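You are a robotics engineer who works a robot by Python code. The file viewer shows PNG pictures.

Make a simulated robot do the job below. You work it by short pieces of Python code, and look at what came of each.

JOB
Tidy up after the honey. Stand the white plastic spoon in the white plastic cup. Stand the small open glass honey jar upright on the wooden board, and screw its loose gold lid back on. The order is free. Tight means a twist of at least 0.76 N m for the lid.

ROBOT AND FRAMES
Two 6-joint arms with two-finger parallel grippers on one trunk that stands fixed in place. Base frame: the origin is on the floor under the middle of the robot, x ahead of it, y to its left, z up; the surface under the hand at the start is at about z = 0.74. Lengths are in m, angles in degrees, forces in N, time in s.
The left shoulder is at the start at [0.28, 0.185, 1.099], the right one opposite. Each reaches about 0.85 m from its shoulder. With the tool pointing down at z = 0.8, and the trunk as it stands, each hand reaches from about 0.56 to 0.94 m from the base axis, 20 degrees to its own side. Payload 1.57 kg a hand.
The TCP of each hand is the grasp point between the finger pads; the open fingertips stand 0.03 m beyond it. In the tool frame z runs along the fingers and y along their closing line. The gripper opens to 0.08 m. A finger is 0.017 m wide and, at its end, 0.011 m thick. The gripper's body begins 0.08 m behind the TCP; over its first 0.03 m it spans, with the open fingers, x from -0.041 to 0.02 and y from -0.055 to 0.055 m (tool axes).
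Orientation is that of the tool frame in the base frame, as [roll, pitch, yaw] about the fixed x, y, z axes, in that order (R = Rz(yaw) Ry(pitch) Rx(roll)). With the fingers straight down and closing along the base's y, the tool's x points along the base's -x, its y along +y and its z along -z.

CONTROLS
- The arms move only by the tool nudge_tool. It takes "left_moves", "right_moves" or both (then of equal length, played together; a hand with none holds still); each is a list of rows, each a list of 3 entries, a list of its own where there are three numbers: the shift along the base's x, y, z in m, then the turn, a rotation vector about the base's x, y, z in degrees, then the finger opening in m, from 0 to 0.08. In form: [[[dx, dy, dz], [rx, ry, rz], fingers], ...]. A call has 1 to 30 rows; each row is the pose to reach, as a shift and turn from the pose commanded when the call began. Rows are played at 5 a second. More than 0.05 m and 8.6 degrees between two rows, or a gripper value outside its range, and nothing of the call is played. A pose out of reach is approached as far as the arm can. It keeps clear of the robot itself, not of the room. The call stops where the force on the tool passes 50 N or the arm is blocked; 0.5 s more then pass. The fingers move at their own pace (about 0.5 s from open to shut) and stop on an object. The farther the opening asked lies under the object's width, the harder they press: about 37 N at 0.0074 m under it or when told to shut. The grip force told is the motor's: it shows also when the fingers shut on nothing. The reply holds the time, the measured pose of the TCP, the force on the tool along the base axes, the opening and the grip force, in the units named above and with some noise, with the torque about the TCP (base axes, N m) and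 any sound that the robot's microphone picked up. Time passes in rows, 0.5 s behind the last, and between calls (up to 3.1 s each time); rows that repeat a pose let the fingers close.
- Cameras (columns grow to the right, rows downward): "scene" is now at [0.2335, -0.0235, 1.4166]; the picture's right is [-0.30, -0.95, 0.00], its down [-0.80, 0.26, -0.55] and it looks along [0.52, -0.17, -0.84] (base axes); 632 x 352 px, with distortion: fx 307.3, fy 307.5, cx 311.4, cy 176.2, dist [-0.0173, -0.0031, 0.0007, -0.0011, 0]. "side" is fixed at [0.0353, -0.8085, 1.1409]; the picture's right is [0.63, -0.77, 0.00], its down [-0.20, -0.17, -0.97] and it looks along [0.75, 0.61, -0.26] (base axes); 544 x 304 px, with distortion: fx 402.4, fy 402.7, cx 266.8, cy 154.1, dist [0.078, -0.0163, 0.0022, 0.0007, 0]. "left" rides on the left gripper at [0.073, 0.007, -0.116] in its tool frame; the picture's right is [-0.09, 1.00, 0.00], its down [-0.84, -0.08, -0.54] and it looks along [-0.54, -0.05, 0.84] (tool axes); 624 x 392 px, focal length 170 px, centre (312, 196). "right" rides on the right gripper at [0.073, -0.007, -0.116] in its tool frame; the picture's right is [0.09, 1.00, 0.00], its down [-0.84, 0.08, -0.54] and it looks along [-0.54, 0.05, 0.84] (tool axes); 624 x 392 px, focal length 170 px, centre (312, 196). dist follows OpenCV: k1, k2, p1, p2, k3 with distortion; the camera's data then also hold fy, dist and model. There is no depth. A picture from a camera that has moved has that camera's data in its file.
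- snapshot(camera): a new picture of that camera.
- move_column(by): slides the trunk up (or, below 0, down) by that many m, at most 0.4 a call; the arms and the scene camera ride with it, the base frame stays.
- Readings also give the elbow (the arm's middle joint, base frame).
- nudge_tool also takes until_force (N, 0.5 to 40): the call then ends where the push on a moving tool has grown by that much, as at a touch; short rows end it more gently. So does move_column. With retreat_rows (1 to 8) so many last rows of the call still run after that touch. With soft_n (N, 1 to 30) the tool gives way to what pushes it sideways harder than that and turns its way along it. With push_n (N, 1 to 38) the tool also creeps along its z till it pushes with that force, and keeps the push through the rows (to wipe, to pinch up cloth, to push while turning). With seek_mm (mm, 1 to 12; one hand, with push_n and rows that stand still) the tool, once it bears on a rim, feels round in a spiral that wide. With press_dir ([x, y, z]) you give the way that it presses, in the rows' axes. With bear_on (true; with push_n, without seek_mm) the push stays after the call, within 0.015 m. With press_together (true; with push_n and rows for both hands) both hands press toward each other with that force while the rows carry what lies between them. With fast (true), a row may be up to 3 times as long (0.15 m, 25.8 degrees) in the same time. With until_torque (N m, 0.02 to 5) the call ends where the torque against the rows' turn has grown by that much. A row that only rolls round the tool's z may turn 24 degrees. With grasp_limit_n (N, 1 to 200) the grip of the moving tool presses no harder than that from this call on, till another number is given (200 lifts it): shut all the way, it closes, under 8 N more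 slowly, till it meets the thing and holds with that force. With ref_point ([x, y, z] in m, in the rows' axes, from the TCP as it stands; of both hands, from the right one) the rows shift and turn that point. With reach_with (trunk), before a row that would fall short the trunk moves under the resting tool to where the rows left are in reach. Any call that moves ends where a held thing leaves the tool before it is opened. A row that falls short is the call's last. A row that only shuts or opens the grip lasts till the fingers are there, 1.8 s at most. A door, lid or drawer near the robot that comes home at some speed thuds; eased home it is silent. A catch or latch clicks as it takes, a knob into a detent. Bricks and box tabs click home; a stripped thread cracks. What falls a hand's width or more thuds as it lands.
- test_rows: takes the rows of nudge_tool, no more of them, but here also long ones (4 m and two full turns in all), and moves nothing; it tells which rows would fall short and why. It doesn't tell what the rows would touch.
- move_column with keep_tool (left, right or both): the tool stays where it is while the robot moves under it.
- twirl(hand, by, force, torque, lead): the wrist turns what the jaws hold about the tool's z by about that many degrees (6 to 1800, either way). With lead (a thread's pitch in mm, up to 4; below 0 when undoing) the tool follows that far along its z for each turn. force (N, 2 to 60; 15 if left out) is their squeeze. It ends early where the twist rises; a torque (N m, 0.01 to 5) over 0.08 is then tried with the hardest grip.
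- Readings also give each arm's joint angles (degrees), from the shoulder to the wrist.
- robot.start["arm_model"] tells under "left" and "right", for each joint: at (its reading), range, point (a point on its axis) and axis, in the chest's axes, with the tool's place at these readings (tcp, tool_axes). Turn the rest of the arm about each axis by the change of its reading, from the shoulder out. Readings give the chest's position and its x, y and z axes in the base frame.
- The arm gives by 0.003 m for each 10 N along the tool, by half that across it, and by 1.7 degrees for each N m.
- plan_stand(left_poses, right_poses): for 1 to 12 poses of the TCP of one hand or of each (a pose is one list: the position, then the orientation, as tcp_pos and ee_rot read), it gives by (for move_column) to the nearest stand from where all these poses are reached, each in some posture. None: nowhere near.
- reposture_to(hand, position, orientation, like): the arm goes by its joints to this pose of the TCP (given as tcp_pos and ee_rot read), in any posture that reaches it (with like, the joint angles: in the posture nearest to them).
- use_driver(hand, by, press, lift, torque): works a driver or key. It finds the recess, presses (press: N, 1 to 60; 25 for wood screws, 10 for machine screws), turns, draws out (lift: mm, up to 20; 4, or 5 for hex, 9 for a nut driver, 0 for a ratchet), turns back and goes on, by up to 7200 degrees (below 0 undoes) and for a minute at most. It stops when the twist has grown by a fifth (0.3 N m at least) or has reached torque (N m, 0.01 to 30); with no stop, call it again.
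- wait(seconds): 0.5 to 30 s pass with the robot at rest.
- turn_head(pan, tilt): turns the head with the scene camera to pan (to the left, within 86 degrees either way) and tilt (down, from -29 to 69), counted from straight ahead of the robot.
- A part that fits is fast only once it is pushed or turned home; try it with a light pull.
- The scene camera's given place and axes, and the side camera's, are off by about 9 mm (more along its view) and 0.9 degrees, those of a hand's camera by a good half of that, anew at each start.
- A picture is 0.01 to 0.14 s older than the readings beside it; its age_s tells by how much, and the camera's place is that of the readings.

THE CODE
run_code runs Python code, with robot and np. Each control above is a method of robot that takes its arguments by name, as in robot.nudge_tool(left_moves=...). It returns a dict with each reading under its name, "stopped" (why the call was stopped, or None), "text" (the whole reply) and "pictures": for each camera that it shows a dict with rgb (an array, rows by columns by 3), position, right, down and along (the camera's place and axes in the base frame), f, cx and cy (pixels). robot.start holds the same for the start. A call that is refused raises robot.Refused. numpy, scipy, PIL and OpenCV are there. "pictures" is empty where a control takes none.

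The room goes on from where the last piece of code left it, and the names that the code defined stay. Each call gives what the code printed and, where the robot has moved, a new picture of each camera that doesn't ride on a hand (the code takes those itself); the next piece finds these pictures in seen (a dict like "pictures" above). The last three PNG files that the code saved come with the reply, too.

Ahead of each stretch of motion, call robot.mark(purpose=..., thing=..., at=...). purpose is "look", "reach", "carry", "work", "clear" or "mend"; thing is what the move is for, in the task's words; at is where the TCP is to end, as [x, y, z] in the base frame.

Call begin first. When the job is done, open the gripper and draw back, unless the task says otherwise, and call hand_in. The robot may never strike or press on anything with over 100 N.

Request:
begin()

```text
The code runs in /workdir/runs/start0.
time: 0.0
left_tcp_pos: [0.5799, 0.186, 1.1216]
left_ee_rot: [-179.9, -0.1, -180.0]
left_wrist_force: [0.6, -0.1, -1.1]
left_ft_torque: [-0.01, -0.03, 0.0]
left_width: 0.0802
left_gripper_force: 0.2
left_joint angles: [0.1, -3.0, 0.0, 116.2, 0.0, 66.8, -0.1]
left_elbow: [0.2978, 0.1844, 1.4278]
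right_tcp_pos: [0.5571, -0.2461, 1.1216]
right_ee_rot: [-180.0, 0.0, -179.9]
right_wrist_force: [-0.3, -0.8, 0.0]
right_ft_torque: [0.01, 0.0, 0.03]
right_width: 0.0803
right_gripper_force: 0.0
right_joint angles: [12.4, -5.8, 0.0, 119.1, 0.0, 66.7, -12.4]
right_elbow: [0.2838, -0.185, 1.4282]
trunk travel left (down, up): [-0.694, 0.296]
chest position: [0.2798, -0.0004, 1.0986]
chest axes: [[1.0, -0.0002, -0.0001], [0.0002, 1.0, 0.0], [0.0001, 0.0, 1.0]]
head pan, tilt: [-17.7, 57.0]
at 0 s; pictures: scene, side
```

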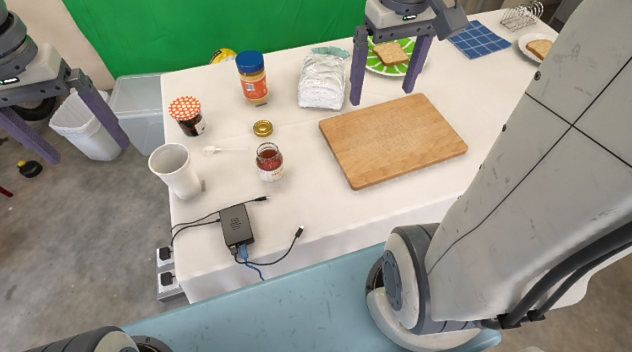

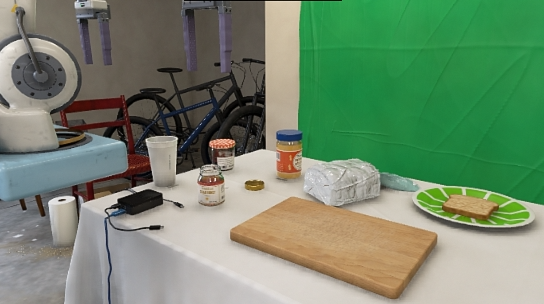

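```python
import numpy as np, cv2, pickle
from PIL import Image
print(robot.start.keys())
print(robot.start['arm_model'])
P={}
for c in ['scene','side','left','right']:
    r=robot.snapshot(camera=c)
    P[c]=r['pictures'][c]
    print(c,{k:v for k,v in P[c].items() if k!='rgb'})
def save(p,name,box=None,s=3):
    im=Image.fromarray(np.asarray(p['rgb']).astype(np.uint8))
    if box: im=im.crop(box)
    im=im.resize((im.width*s,im.height*s),Image.BICUBIC)
    im.save(name)
save(P['scene'],'a.png',(130,70,330,220),6)
save(P['side'],'b.png',(130,110,330,230),6)
save(P['left'],'c.png',None,2)
save(P['right'],'d.png',None,2)
```

```text
dict_keys(['stopped', 'text', 'time', 'left_tcp_pos', 'left_ee_rot', 'left_wrist_force', 'left_ft_torque', 'left_width', 'left_gripper_force', 'left_joint angles', 'left_elbow', 'right_tcp_pos', 'right_ee_rot', 'right_wrist_force', 'right_ft_torque', 'right_width', 'right_gripper_force', 'right_joint angles', 'right_elbow', 'trunk travel left (down, up)', 'chest position', 'chest axes', 'head pan, tilt', 'pictures', 'arm_model'])
{'left': {'at': [0.12, -2.98, 0.0, 116.2, -0.01, 66.78, -0.13], 'range': [[-112.0, 112.0], [-18.0, 155.0], [0.0, 0.0], [2.0, 147.0], [-164.0, 164.0], [-115.0, 115.0], [-172.0, 172.0]], 'point': [[-0.0001, 0.185, -0.0999], [-0.0001, 0.185, 0.0001], [-0.0052, 0.185, 0.0986], [0.0182, 0.185, 0.3301], [0.1179, 0.1853, 0.326], [0.3, 0.1856, 0.2479], [0.3, 0.1856, 0.1779]], 'axis': [[-0.0001, 0.0, 1.0], [-0.0021, 1.0, 0.0], [0.0, 0.0, 0.0], [-0.0021, 1.0, 0.0], [-0.919, -0.0019, 0.3942], [-0.0021, 1.0, 0.0001], [-0.0001, -0.0001, 1.0]], 'slides': [False, False, False, False, False, False, False], 'tcp': [0.3001, 0.1857, 0.0229], 'tool_axes': [[-1.0, 0.0003, -0.0001], [0.0003, 1.0, 0.0001], [0.0001, 0.0001, -1.0]]}, 'right':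 {'at': [12.36, -5.84, 0.0, 119.13, 0.0, 66.7, -12.35], 'range': [[-112.0, 112.0], [-18.0, 155.0], [0.0, 0.0], [2.0, 147.0], [-164.0, 164.0], [-115.0, 115.0], [-172.0, 172.0]], 'point': [[-0.0001, -0.185, -0.0999], [-0.0001, -0.185, 0.0001], [-0.0099, -0.1828, 0.0982], [0.0017, -0.1854, 0.3306], [0.0991, -0.2067, 0.3264], [0.2769, -0.2457, 0.248], [0.2769, -0.2457, 0.178]], 'axis': [[0.0001, 0.0, -1.0], [0.214, 0.9768, 0.0], [0.0, 0.0, 0.0], [0.214, 0.9768, 0.0], [0.8972, -0.1966, -0.3954], [0.214, 0.9768, 0.0], [0.0001, -0.0001, -1.0]], 'slides': [False, False, False, False, False, False, False], 'tcp': [0.2769, -0.2457, 0.023], 'tool_axes': [[-1.0, 0.0001, -0.0001], [0.0001, 1.0, -0.0001], [0.0001, -0.0001, -1.0]]}}
scene {'position': array([ 0.2335, -0.0235,  1.4166]), 'right': array([-0.3044, -0.9525,  0.    ]), 'down': array([-0.7985,  0.2552, -0.5453]), 'along': array([ 0.5194, -0.166 , -0.8383]), 'f': 307.3, 'cx': 311.4, 'cy': 176.2, 'fy': 307.5, 'dist': array([-0.0173, -0.0031,  0.0007, -0.0011,  0.    ]), 'model': 'radial', 'age_s': 0.021}
side {'position': array([ 0.0353, -0.8085,  1.1409]), 'right': array([ 0.6329, -0.7742,  0.    ]), 'down': array([-0.2028, -0.1658, -0.9651]), 'along': array([ 0.7472,  0.6108, -0.2619]), 'f': 402.4, 'cx': 266.8, 'cy': 154.1, 'fy': 402.7, 'dist': array([ 0.078 , -0.0163,  0.0022,  0.0007,  0.    ]), 'model': 'radial', 'age_s': 0.059}
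left {'position': array([0.5081, 0.1926, 1.2388]), 'right': array([9.220e-02, 9.957e-01, 2.000e-04]), 'down': array([ 0.8364, -0.0776,  0.5427]), 'along': array([ 0.5403, -0.0498, -0.8399]), 'f': 170.5, 'cx': 312.0, 'cy': 196.0, 'age_s': 0.042}
right {'position': array([ 0.4821, -0.2523,  1.2393]), 'right': array([-0.0919,  0.9958,  0.0015]), 'down': array([0.8362, 0.0764, 0.543 ]), 'along': array([ 0.5405,  0.0512, -0.8398]), 'f': 170.5, 'cx': 312.0, 'cy': 196.0, 'age_s': 0.015}
at 0 s; pictures: b.png, c.png, d.png
```

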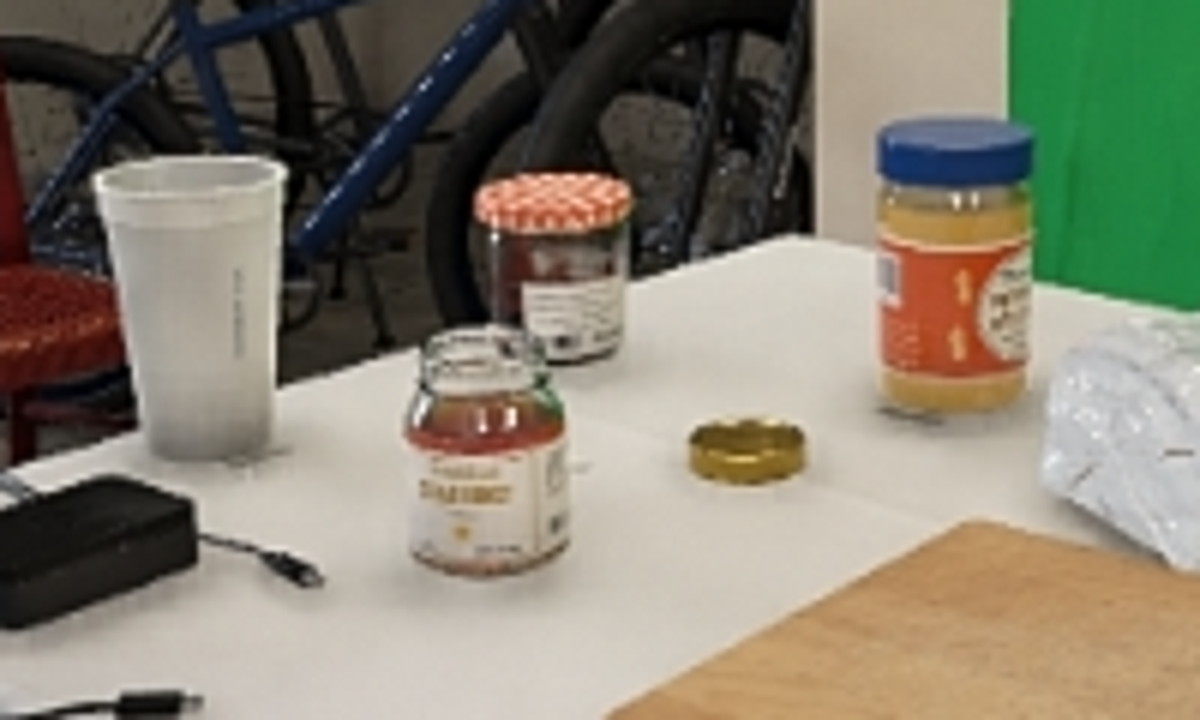

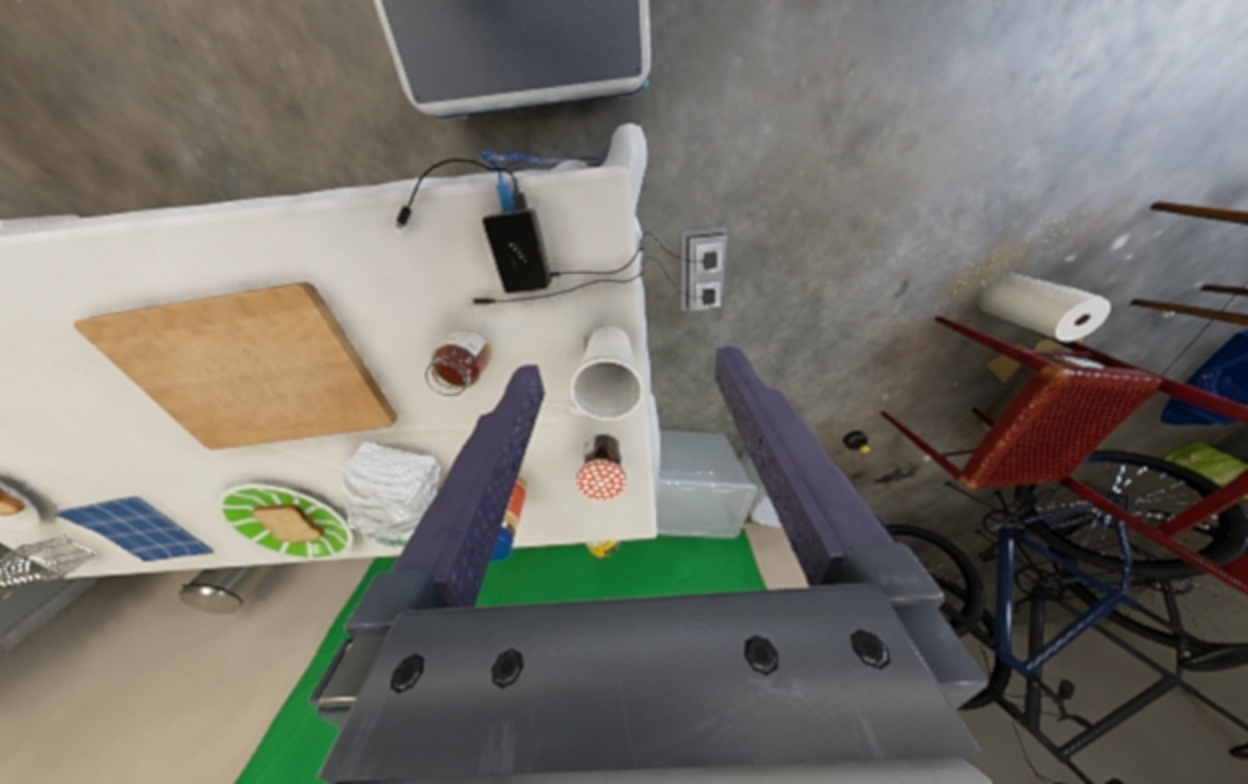

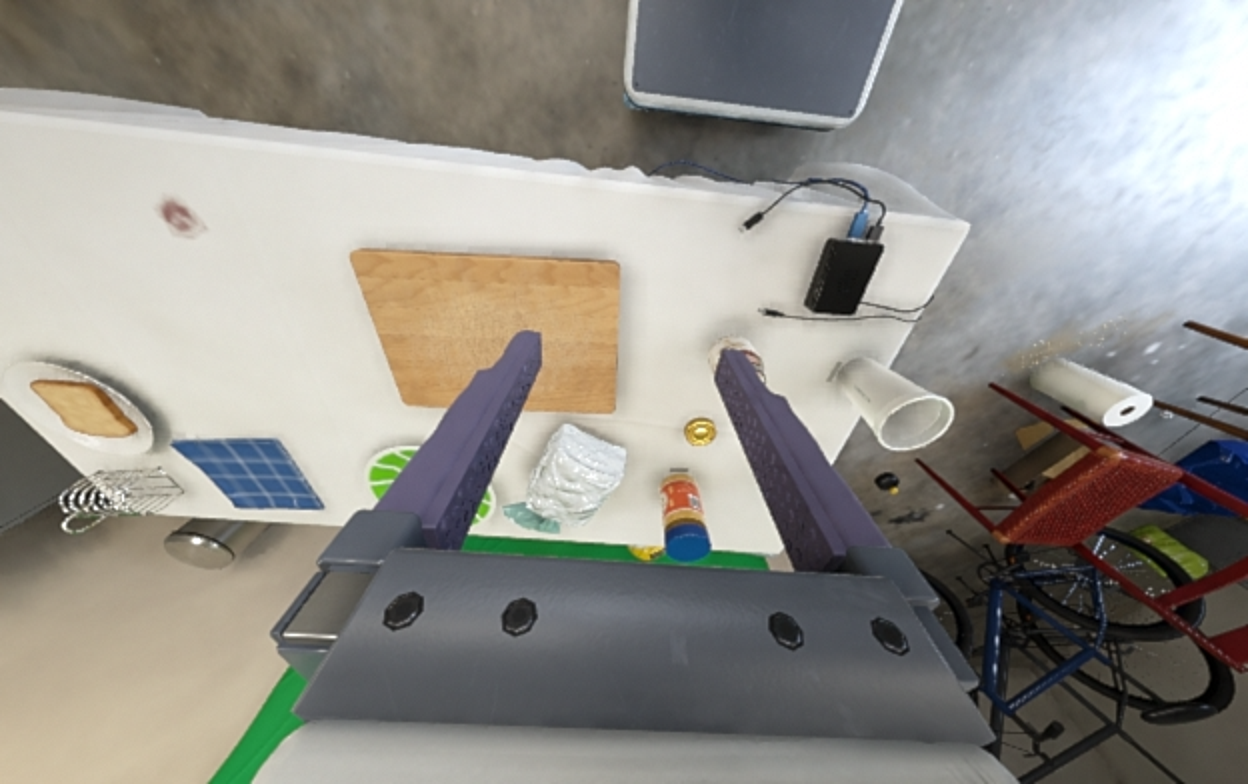

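View /workdir/runs/start0/a.png

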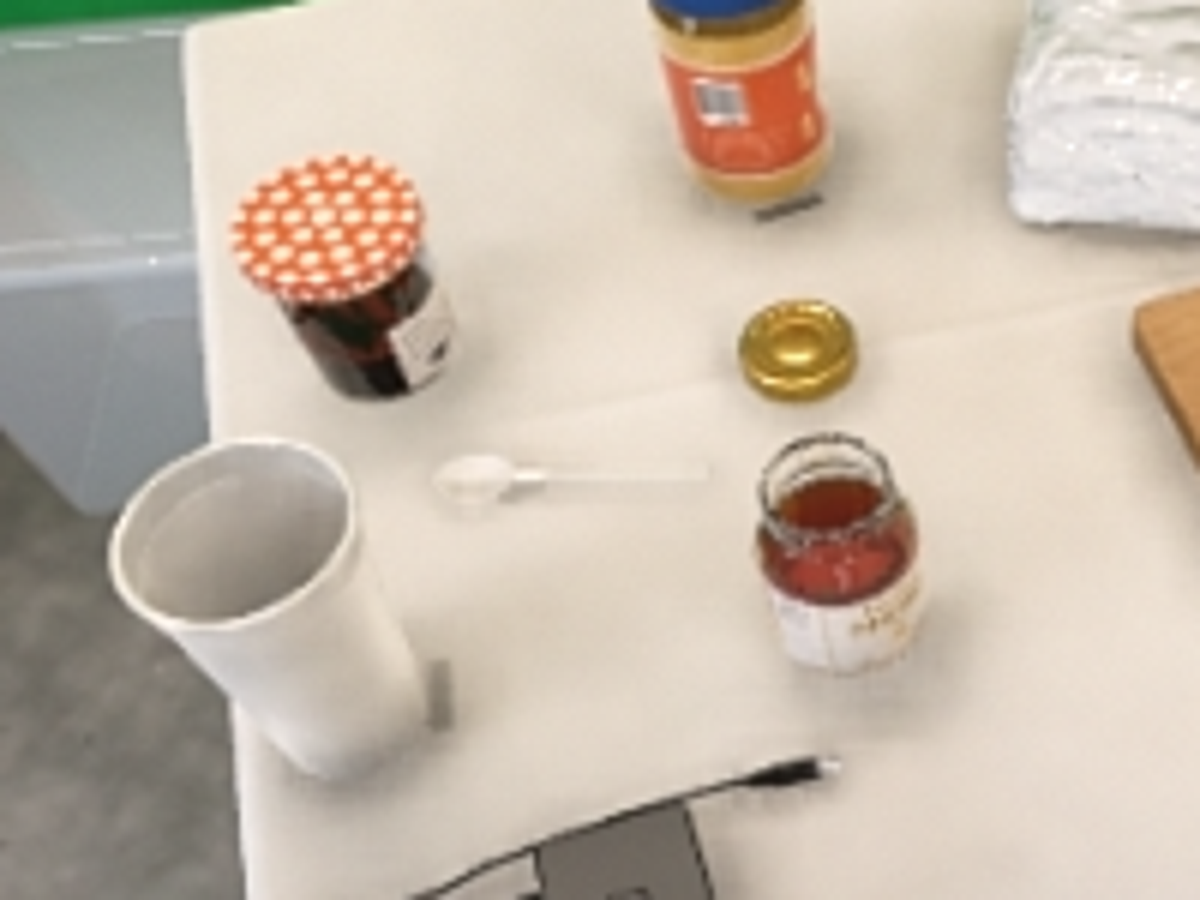

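```python
def snap(c,n=8):
    ps=[robot.snapshot(camera=c)['pictures'][c] for _ in range(n)]
    p=dict(ps[-1]); p['rgb']=np.mean([q['rgb'].astype(float) for q in ps],0)
    for k in ['position','right','down','along']:
        p[k]=np.mean([q[k] for q in ps],0)
    return p
def Kmat(p): return np.array([[p['f'],0,p['cx']],[0,p.get('fy',p['f']),p['cy']],[0,0,1.]])
def Rm(p): return np.array([p['right'],p['down'],p['along']])
def ray(p,uv):
    d=p.get('dist',np.zeros(5))
    x=cv2.undistortPoints(np.array([[uv]],float),Kmat(p),np.array(d,float))[0,0]
    v=Rm(p).T@np.array([x[0],x[1],1]); return np.array(p['position']),v/np.linalg.norm(v)
def onz(p,uv,z):
    o,v=ray(p,uv); return o+v*(z-o[2])/v[2]
def proj(p,X):
    X=np.atleast_2d(X); c=(X-p['position'])@Rm(p).T
    u,_=cv2.projectPoints(c.reshape(-1,1,3).astype(float),np.zeros(3),np.zeros(3),Kmat(p),np.array(p.get('dist',np.zeros(5)),float))
    return u.reshape(-1,2)
def tri(*prs):
    A=np.zeros((3,3));b=np.zeros(3);rs=[]
    for p,uv in prs:
        o,v=ray(p,uv);M=np.eye(3)-np.outer(v,v);A+=M;b+=M@o;rs.append((o,M))
    X=np.linalg.solve(A,b); return X,[round(float(np.linalg.norm(M@(X-o))),4) for o,M in rs]
def crop(p,box,s):
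    im=Image.fromarray(np.clip(np.asarray(p['rgb']),0,255).astype(np.uint8)).crop(box)
    return im.resize((im.width*s,im.height*s),Image.LANCZOS)
def row(ims,name):
    W=sum(i.width for i in ims);H=max(i.height for i in ims);o=Image.new('RGB',(W,H));x=0
    for i in ims:o.paste(i,(x,0));x+=i.width
    o.save(name)
np.set_printoptions(precision=4,suppress=True)
P0={c:snap(c,10) for c in ['scene','side','left','right']}
print(robot.snapshot(camera='scene')['time'])
row([crop(P0['scene'],(245,110,281,146),14),crop(P0['side'],(237,167,273,203),14),crop(P0['right'],(332,198,368,234),14)],'a.png')
crop(P0['left'],(190,140,340,260),8).save('b.png')
crop(P0['right'],(320,150,490,290),7).save('c.png')
```

```text
Traceback (most recent call last):
  File "code2", line 34, in <module>
    print(robot.snapshot(camera='scene')['time'])
          ~~~~~~~~~~~~~~~~~~~~~~~~~~~~~~^^^^^^^^
KeyError: 'time'
at 0 s; pictures: none, as the robot has not moved
```

```python
row([crop(P0['scene'],(245,110,281,146),14),crop(P0['side'],(237,167,273,203),14),crop(P0['right'],(332,198,368,234),14)],'a.png')
crop(P0['left'],(190,140,340,260),8).save('b.png')
crop(P0['right'],(320,150,490,290),7).save('c.png')
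```

```text
at 0 s; pictures: a.png, b.png, c.png
```

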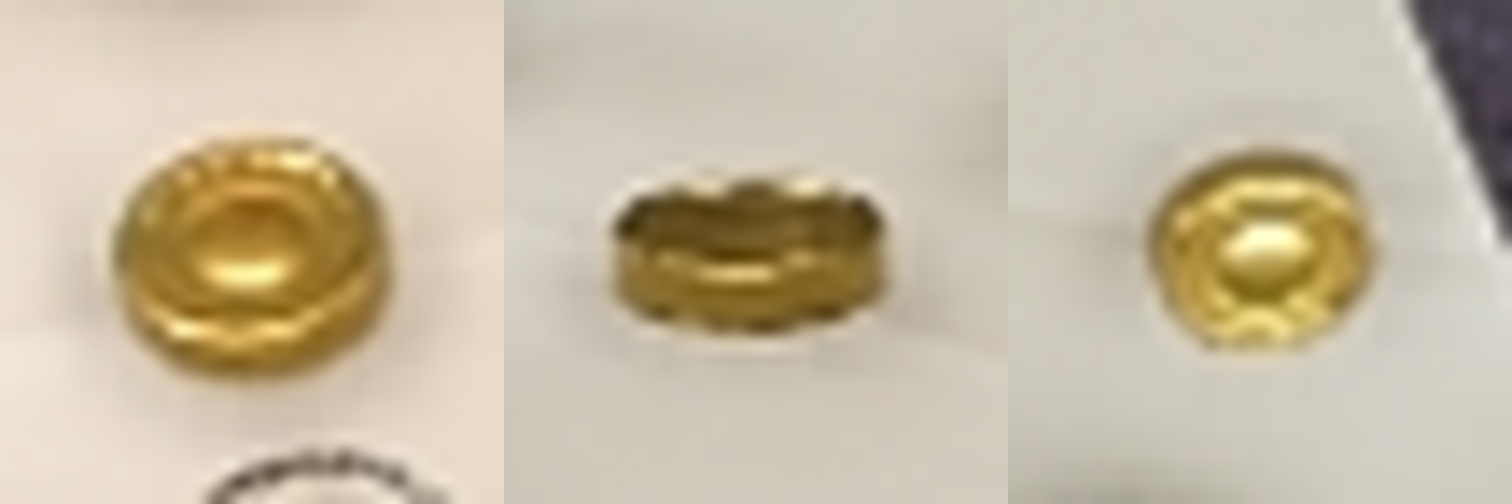

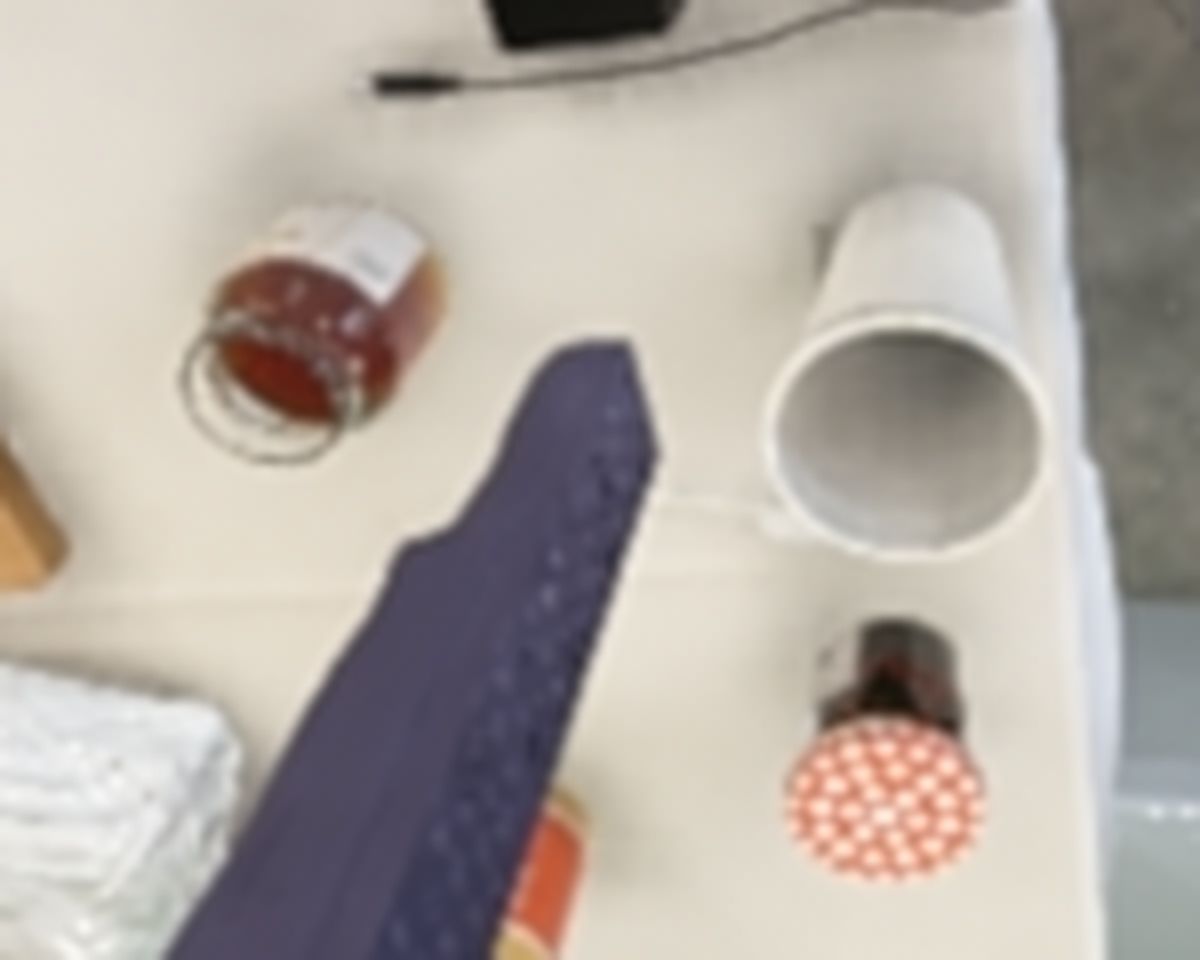

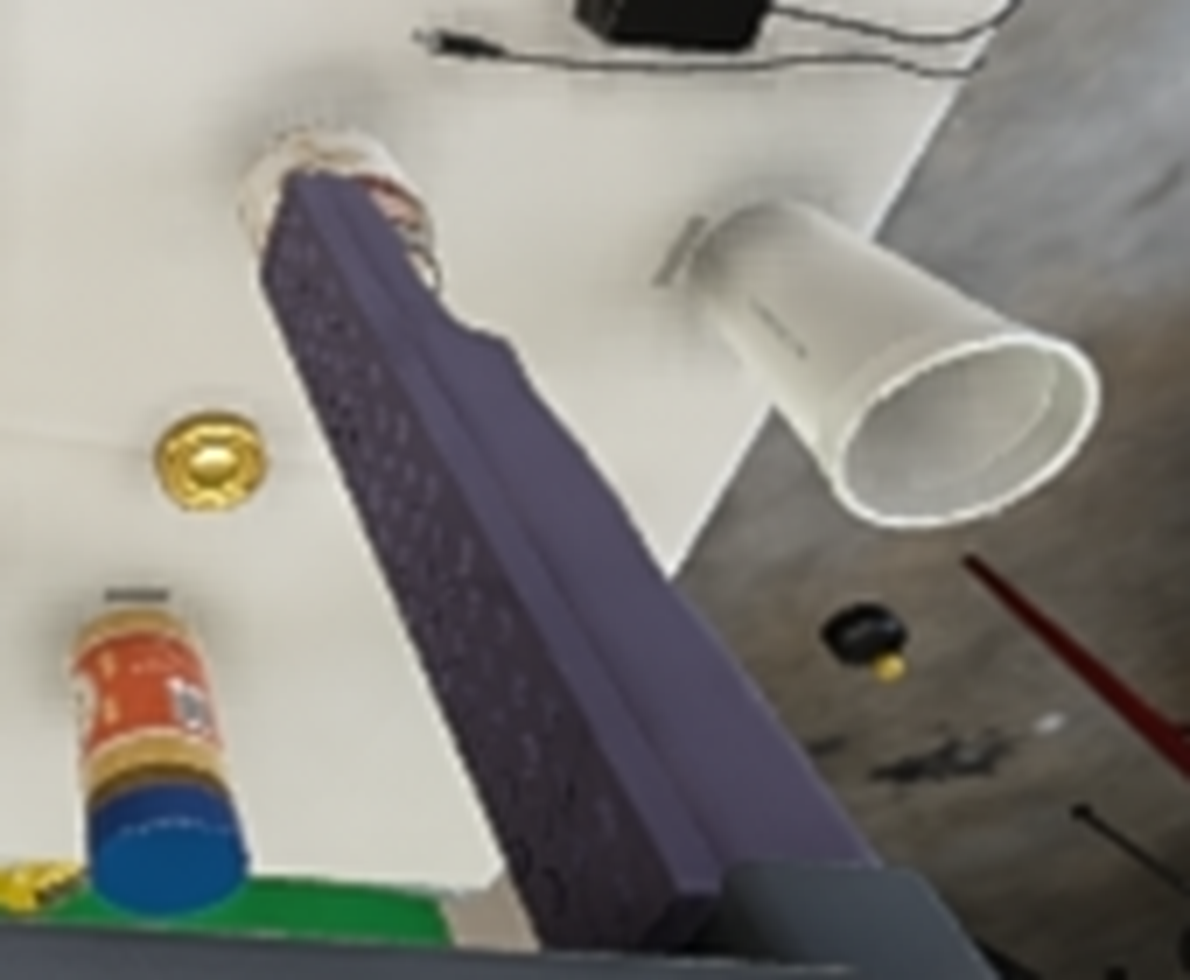

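```python
S,D,L,R=[P0[c] for c in ['scene','side','left','right']]
print('lid',tri((S,(262.4,126.5)),(D,(254.1,182.6)),(R,(349.9,216.1))))
print('cup',tri((S,(168.7,158.7)),(D,(161.3,139)),(L,(303,194.1)),(R,(457.6,211))))
print('jar',tri((S,(267.2,150.7)),(D,(210,166.7)),(L,(223,188.5))))
print('jam',tri((S,(184.3,107)),(D,(222,141.8)),(L,(300.2,239.8))))
crop(S,(300,80,480,200),7).save('a.png')
crop(D,(220,185,450,304),6).save('b.png')
row([crop(L,(30,130,210,235),4),crop(R,(165,115,320,215),5)],'c.png')
```

```text
lid (array([ 0.8671, -0.0755,  0.7497]), [0.0103, 0.0061, 0.0044])
cup (array([0.723 , 0.1531, 0.8778]), [0.0133, 0.0039, 0.0088, 0.0065])
jar (array([ 0.7102, -0.0648,  0.8356]), [0.0129, 0.0031, 0.0098])
jam (array([0.9287, 0.1152, 0.8328]), [0.0141, 0.0049, 0.0093])
at 0 s; pictures: a.png, b.png, c.png
```

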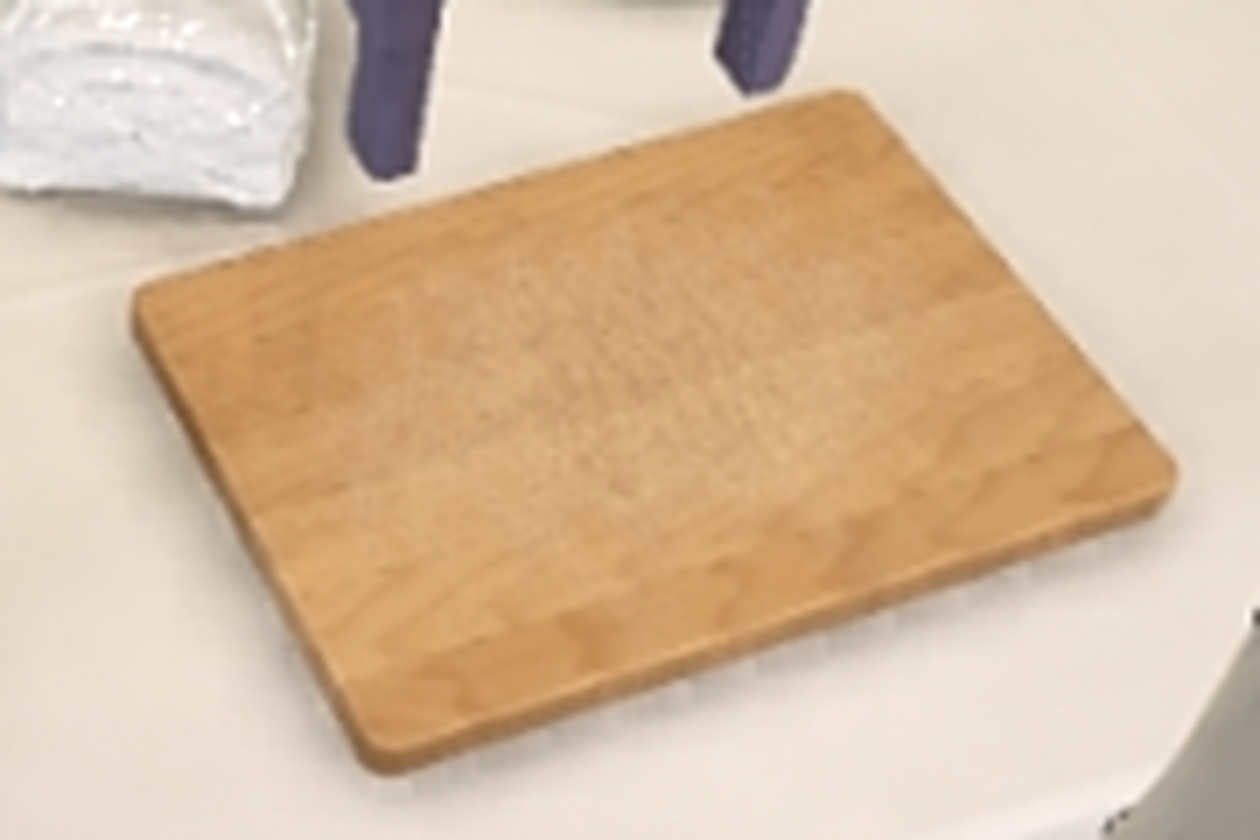

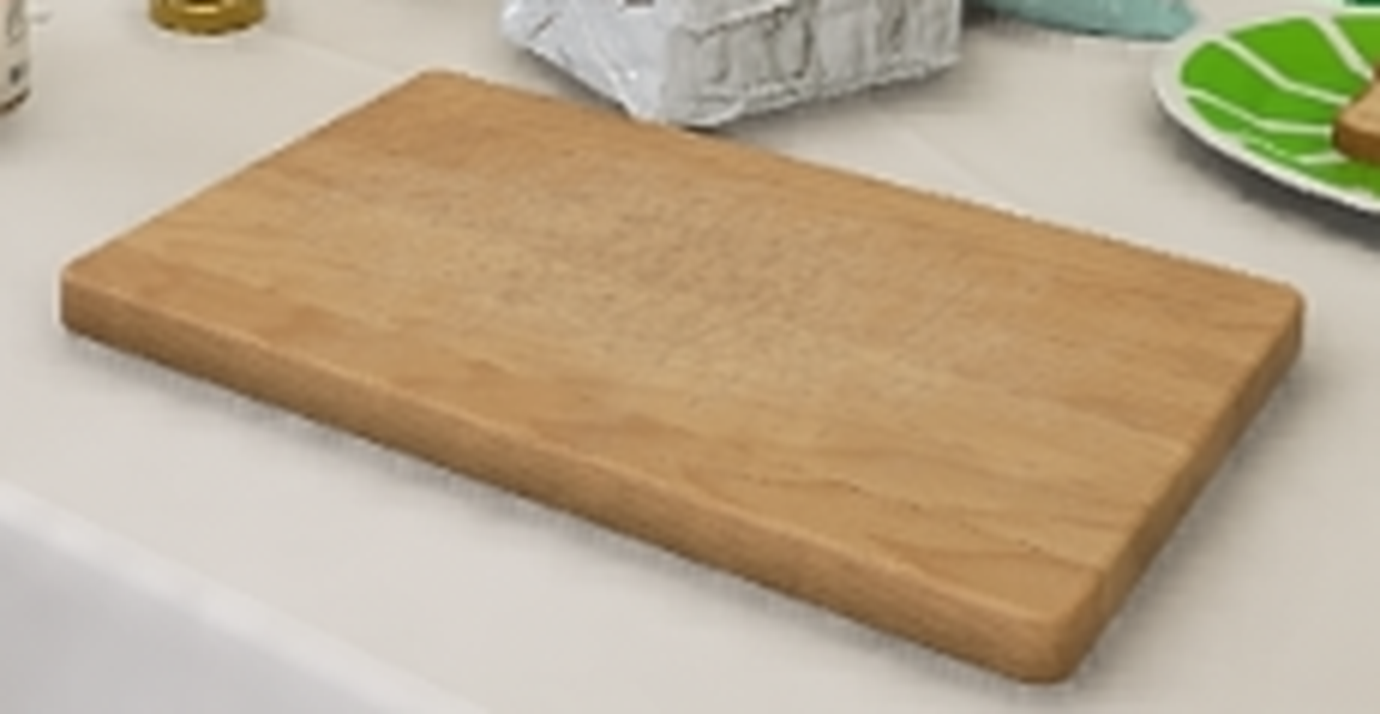

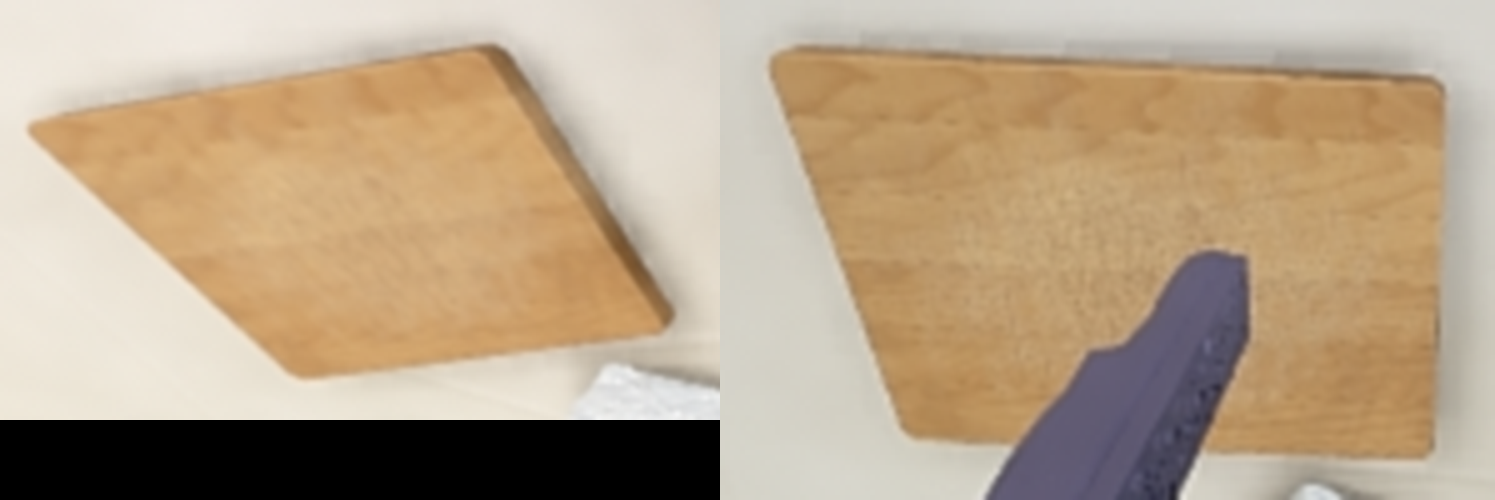

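```python
row([crop(S,(0,60,150,180),5),crop(S,(335,10,445,120),5)],'a.png')
row([crop(D,(65,0,125,80),8),crop(D,(170,0,245,80),8)],'b.png')
row([crop(L,(235,160,395,240),5),crop(R,(235,150,395,230),5)],'c.png')
for h in ['left','right']:
    t=np.array(robot.start[h+'_tcp_pos'])
    pts=np.array([t+[0,s*0.0401,-0.03] for s in (-1,1)])
    for c in P0: print(h,c,proj(P0[c],pts).round(1).tolist())
```

```text
left scene [[119.3, 135.9], [57.6, 150.0]]
left side [[106.5, 64.3], [89.5, 63.1]]
left left [[270.7, 179.2], [354.4, 172.2]]
left right [[646.7, 223.7], [707.5, 228.3]]
right scene [[407.2, 82.5], [360.4, 93.0]]
right side [[225.4, 73.1], [195.4, 71.2]]
right left [[-150.9, 194.3], [-81.6, 188.0]]
right right [[269.2, 175.0], [351.8, 181.8]]
at 0 s; pictures: a.png, b.png, c.png
```

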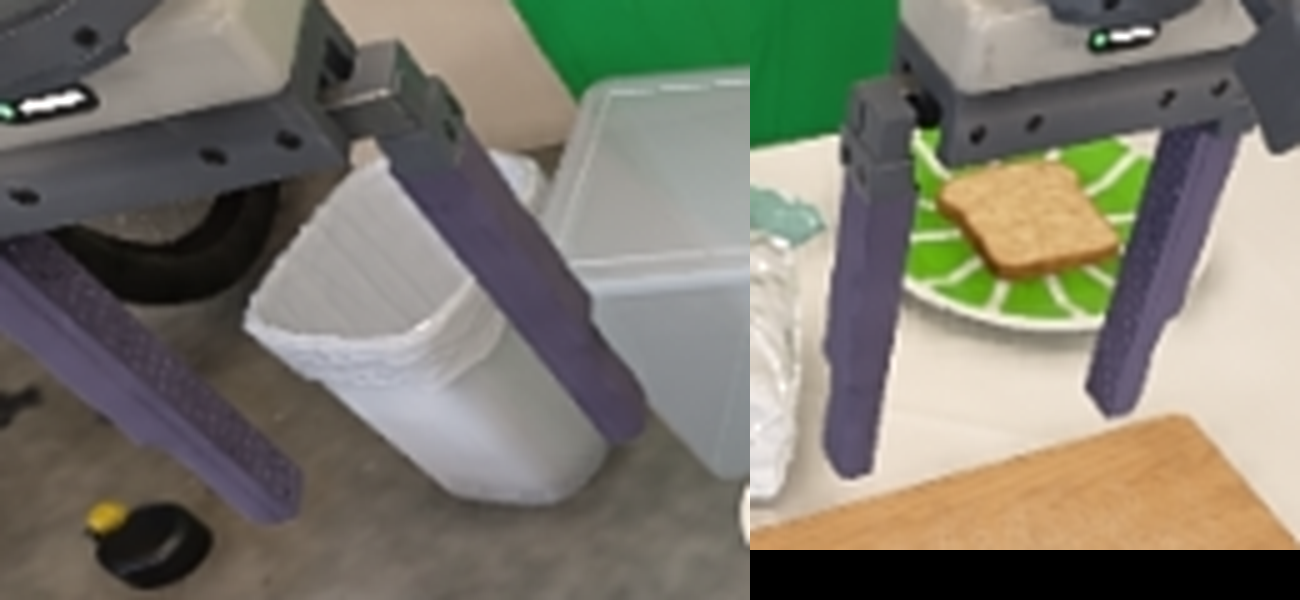

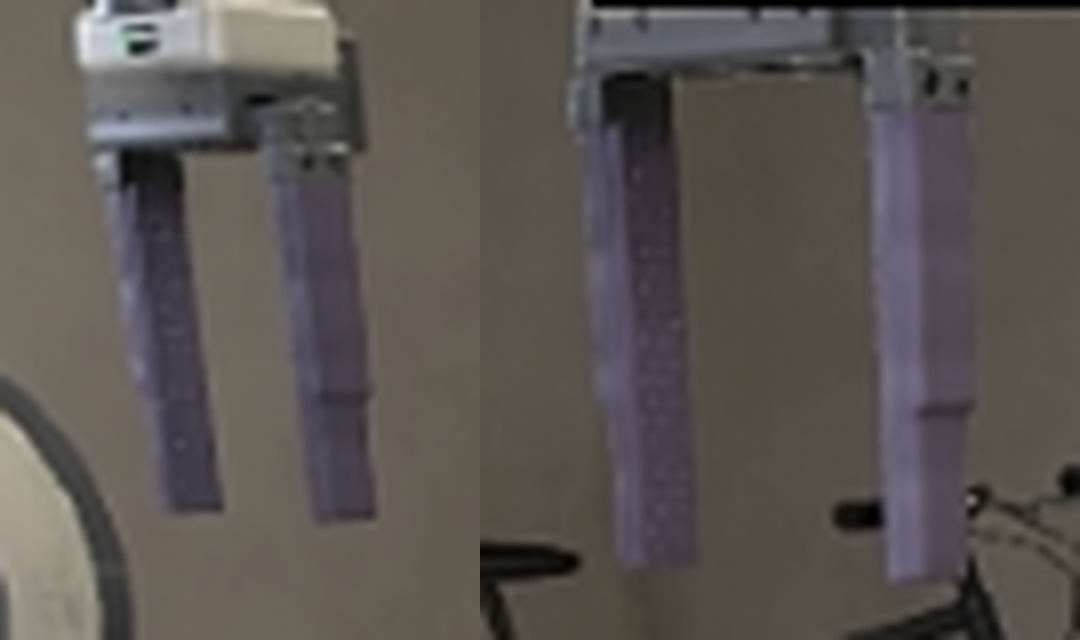

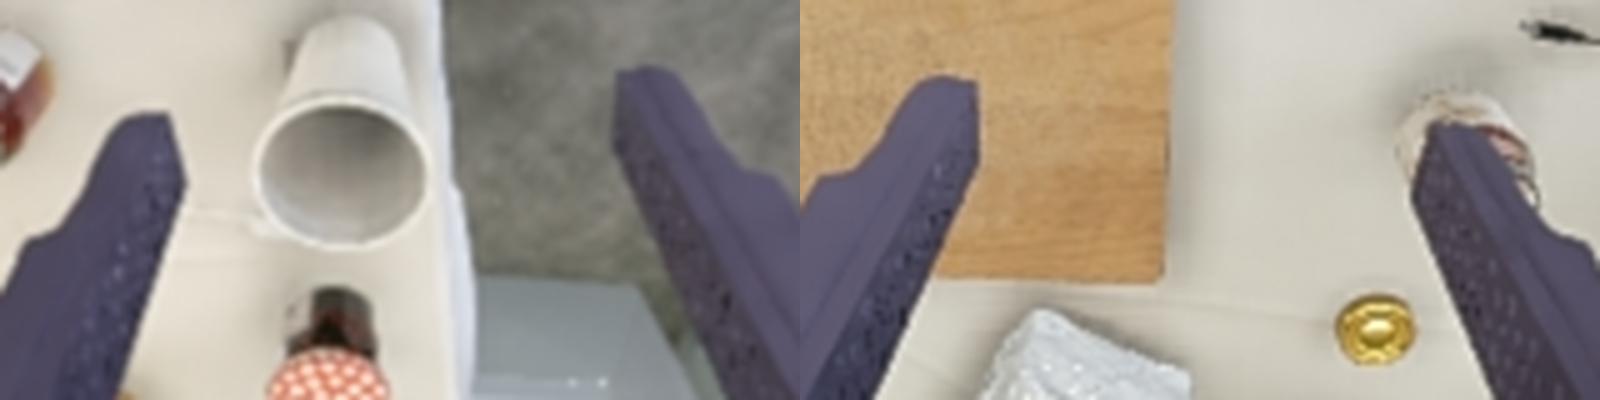

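```python
from scipy.spatial.transform import Rotation as Rot
from scipy.optimize import least_squares
def corr(p,e):
    q=dict(p);M=Rm(p)
    U,_,Vt=np.linalg.svd(M);M=U@Vt
    q['position']=np.array(p['position'])+M.T@e[:3]
    M2=Rot.from_rotvec(e[3:6]).as_matrix().T@M
    q['right'],q['down'],q['along']=M2; return q
def px(x0,y0,s,X,Y): return (x0+X/s-.5,y0+Y/s-.5)
PIC={'S0':('scene',S),'D0':('side',D),'L0':('left',L),'R0':('right',R)}
OBS={
'lid':{'S0':(262.4,126.5),'D0':(254.1,182.6),'R0':(349.9,216.1)},
'cup':{'S0':(168.7,158.7),'D0':(161.3,139),'L0':(303,194.1),'R0':(457.6,211)},
'jar':{'S0':(267.2,150.7),'D0':(210,166.7),'L0':(223,188.5)},
'jam':{'S0':(184.0,106.5),'D0':(222,141.8),'L0':(300.2,240.2)},
'A':{'S0':px(300,80,7,126,293),'D0':px(220,185,6,430,63),'L0':px(30,130,4,668,335),'R0':px(165,115,5,713,459)},
'B':{'S0':px(300,80,7,852,82),'D0':px(220,185,6,1312,290),'L0':px(30,130,4,297,381),'R0':px(165,115,5,185,437)},
'C':{'S0':px(300,80,7,1190,478),'D0':px(220,185,6,1058,640),'L0':px(30,130,4,20,123),'R0':px(165,115,5,45,52)},
'Dd':{'S0':px(300,80,7,372,760),'D0':px(220,185,6,50,272),'L0':px(30,130,4,482,48),'R0':px(165,115,5,726,85)},
'plug':{'S0':px(130,70,6,818,768),'D0':px(130,110,6,312,577),'L0':px(190,140,8,372,84),'R0':px(320,150,7,437,42)},
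'mark':{'S0':px(130,70,6,788,208),'R0':px(320,150,7,137,595)},
'mark2':{'S0':px(130,70,6,440,695),'R0':px(320,150,7,680,251)},
}
tl=np.array(robot.start['left_tcp_pos']);tr=np.array(robot.start['right_tcp_pos'])
# fingertip corner observations: (pic, tcp, sx(base x sign), sy, uv, sigma)
FT=[('L0',tl,-1,-1,(268.1,182.1),1),('L0',tl,1,-1,(271.9,196.1),1),('L0',tl,-1,1,(357.7,173.7),1),('L0',tl,1,1,(357.1,188.1),1),
('R0',tr,-1,-1,(269.9,165.9),1),('R0',tr,1,-1,(270.3,180.9),1),('R0',tr,-1,1,(360.3,174.3),1),('R0',tr,1,1,(356.7,189.1),1),
('S0',tr,-1,-1,px(335,10,5,358,419),1),('S0',tr,1,-1,px(335,10,5,336,388),1),('S0',tr,-1,1,px(335,10,5,122,474),1),
('S0',tl,-1,1,px(0,60,5,297,517),1),('S0',tl,1,1,px(0,60,5,303,473),1),('S0',tl,-1,-1,px(0,60,5,612,446),1),
('D0',tl,-1,1,px(65,0,8,186,514),1),('D0',tl,1,1,px(65,0,8,224,511),1),('D0',tl,-1,-1,px(65,0,8,314,521),1),
('D0',tr,1,1,px(170,0,8,698-480,565),1),('D0',tr,-1,1,px(170,0,8,642-480,571),1),('D0',tr,-1,-1,px(170,0,8,889-480,580),1)]
CAMS=['scene','side','left','right']
def BA(verbose=True):
    names=list(OBS)
    X0=[tri(*[(PIC[k][1],uv) for k,uv in OBS[n].items()])[0] for n in names]
    def res(x,rep=False):
        E={c:x[6*i:6*i+6] for i,c in enumerate(CAMS)}
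        g=x[24:27]
        Q={k:corr(p,E[c]) for k,(c,p) in PIC.items()}
        r=[]
        for c in CAMS:
            s=1 if c in('scene','side') else .55
            r+=list(E[c][:3]/(np.array([.007,.007,.01])*s))+list(E[c][3:]/np.radians(.7*s))
        r+=list(g/.002)
        for i,n in enumerate(names):
            X=x[27+3*i:30+3*i]
            for k,uv in OBS[n].items():
                d=proj(Q[k],X)[0]-uv; r+=list(d/.6)
                if rep and np.abs(d).max()>1: print(n,k,d)
        for k,t,sx,sy,uv,s in FT:
            d=proj(Q[k],t+[sx*(.0085+g[0]),sy*(.0401+g[1]),-.03-g[2]])[0]-uv; r+=list(d/s/.7)
            if rep and np.abs(d).max()>1: print('ft',k,sx,sy,d)
        return np.array(r)
    sol=least_squares(res,np.r_[np.zeros(27),np.ravel(X0)],x_scale=.01,loss='soft_l1',f_scale=2)
    x=sol.x; res(x,verbose)
    sd=np.sqrt(np.diag(np.linalg.inv(sol.jac.T@sol.jac)))
    E={c:x[6*i:6*i+6] for i,c in enumerate(CAMS)}
    Xs={n:x[27+3*i:30+3*i] for i,n in enumerate(names)}
    if verbose:
        for c in CAMS: print(c,E[c][:3],np.degrees(E[c][3:]))
        print('g',x[24:27])
        for i,n in enumerate(names): print(n,Xs[n],sd[27+3*i:30+3*i])
    return E,Xs
E,Xs=BA()
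Q={k:corr(p,E[c]) for k,(c,p) in PIC.items()}
zt=Xs['mark'][2]
print('spoon bowl tip',onz(Q['S0'],px(130,70,6,432,480),zt+.008),'handle end',onz(Q['S0'],px(130,70,6,710,470),zt+.003))
crop(S,(0,0,632,352),2).save('a.png')
crop(D,(135,125,235,215),12).save('b.png')
im=S['rgb'][135:165,195:255].mean(2); im=np.clip((im-np.median(im))*6+128,0,255).astype(np.uint8)
Image.fromarray(im).resize((1200,600),Image.BICUBIC).save('c.png')
```

```text
scene [ 0.0001 -0.0078 -0.0098] [0.3273 0.2803 0.2465]
side [ 0.0093  0.002  -0.0061] [-0.0352 -0.4422  0.3067]
left [-0.0024 -0.0089  0.0021] [-0.0941  0.4371  0.4708]
right [-0.0031  0.0009  0.0057] [ 0.1395 -0.1229 -0.4456]
g [-0.0008  0.0011 -0.001 ]
lid [ 0.8683 -0.0804  0.7525] [0.0034 0.002  0.0039]
cup [0.7238 0.1515 0.8767] [0.0018 0.0013 0.0028]
jar [ 0.7114 -0.0661  0.8345] [0.0019 0.0013 0.0029]
jam [0.9311 0.1141 0.8339] [0.0034 0.0018 0.0037]
A [ 0.833  -0.2393  0.7619] [0.0027 0.0018 0.0035]
B [ 0.8529 -0.5981  0.7608] [0.0034 0.0033 0.004 ]
C [ 0.606  -0.6116  0.7585] [0.0023 0.0029 0.0036]
Dd [ 0.5873 -0.2522  0.7602] [0.0018 0.0014 0.0029]
plug [ 0.637  -0.0354  0.7447] [0.0019 0.0013 0.003 ]
mark [ 0.9792 -0.0986  0.7369] [0.0084 0.0023 0.0084]
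mark2 [0.7276 0.1151 0.7388] [0.0035 0.0024 0.0053]
spoon bowl tip [0.8449 0.1027 0.7449] handle end [ 0.8143 -0.0233  0.7399]
at 0 s; pictures: a.png, b.png, c.png
```

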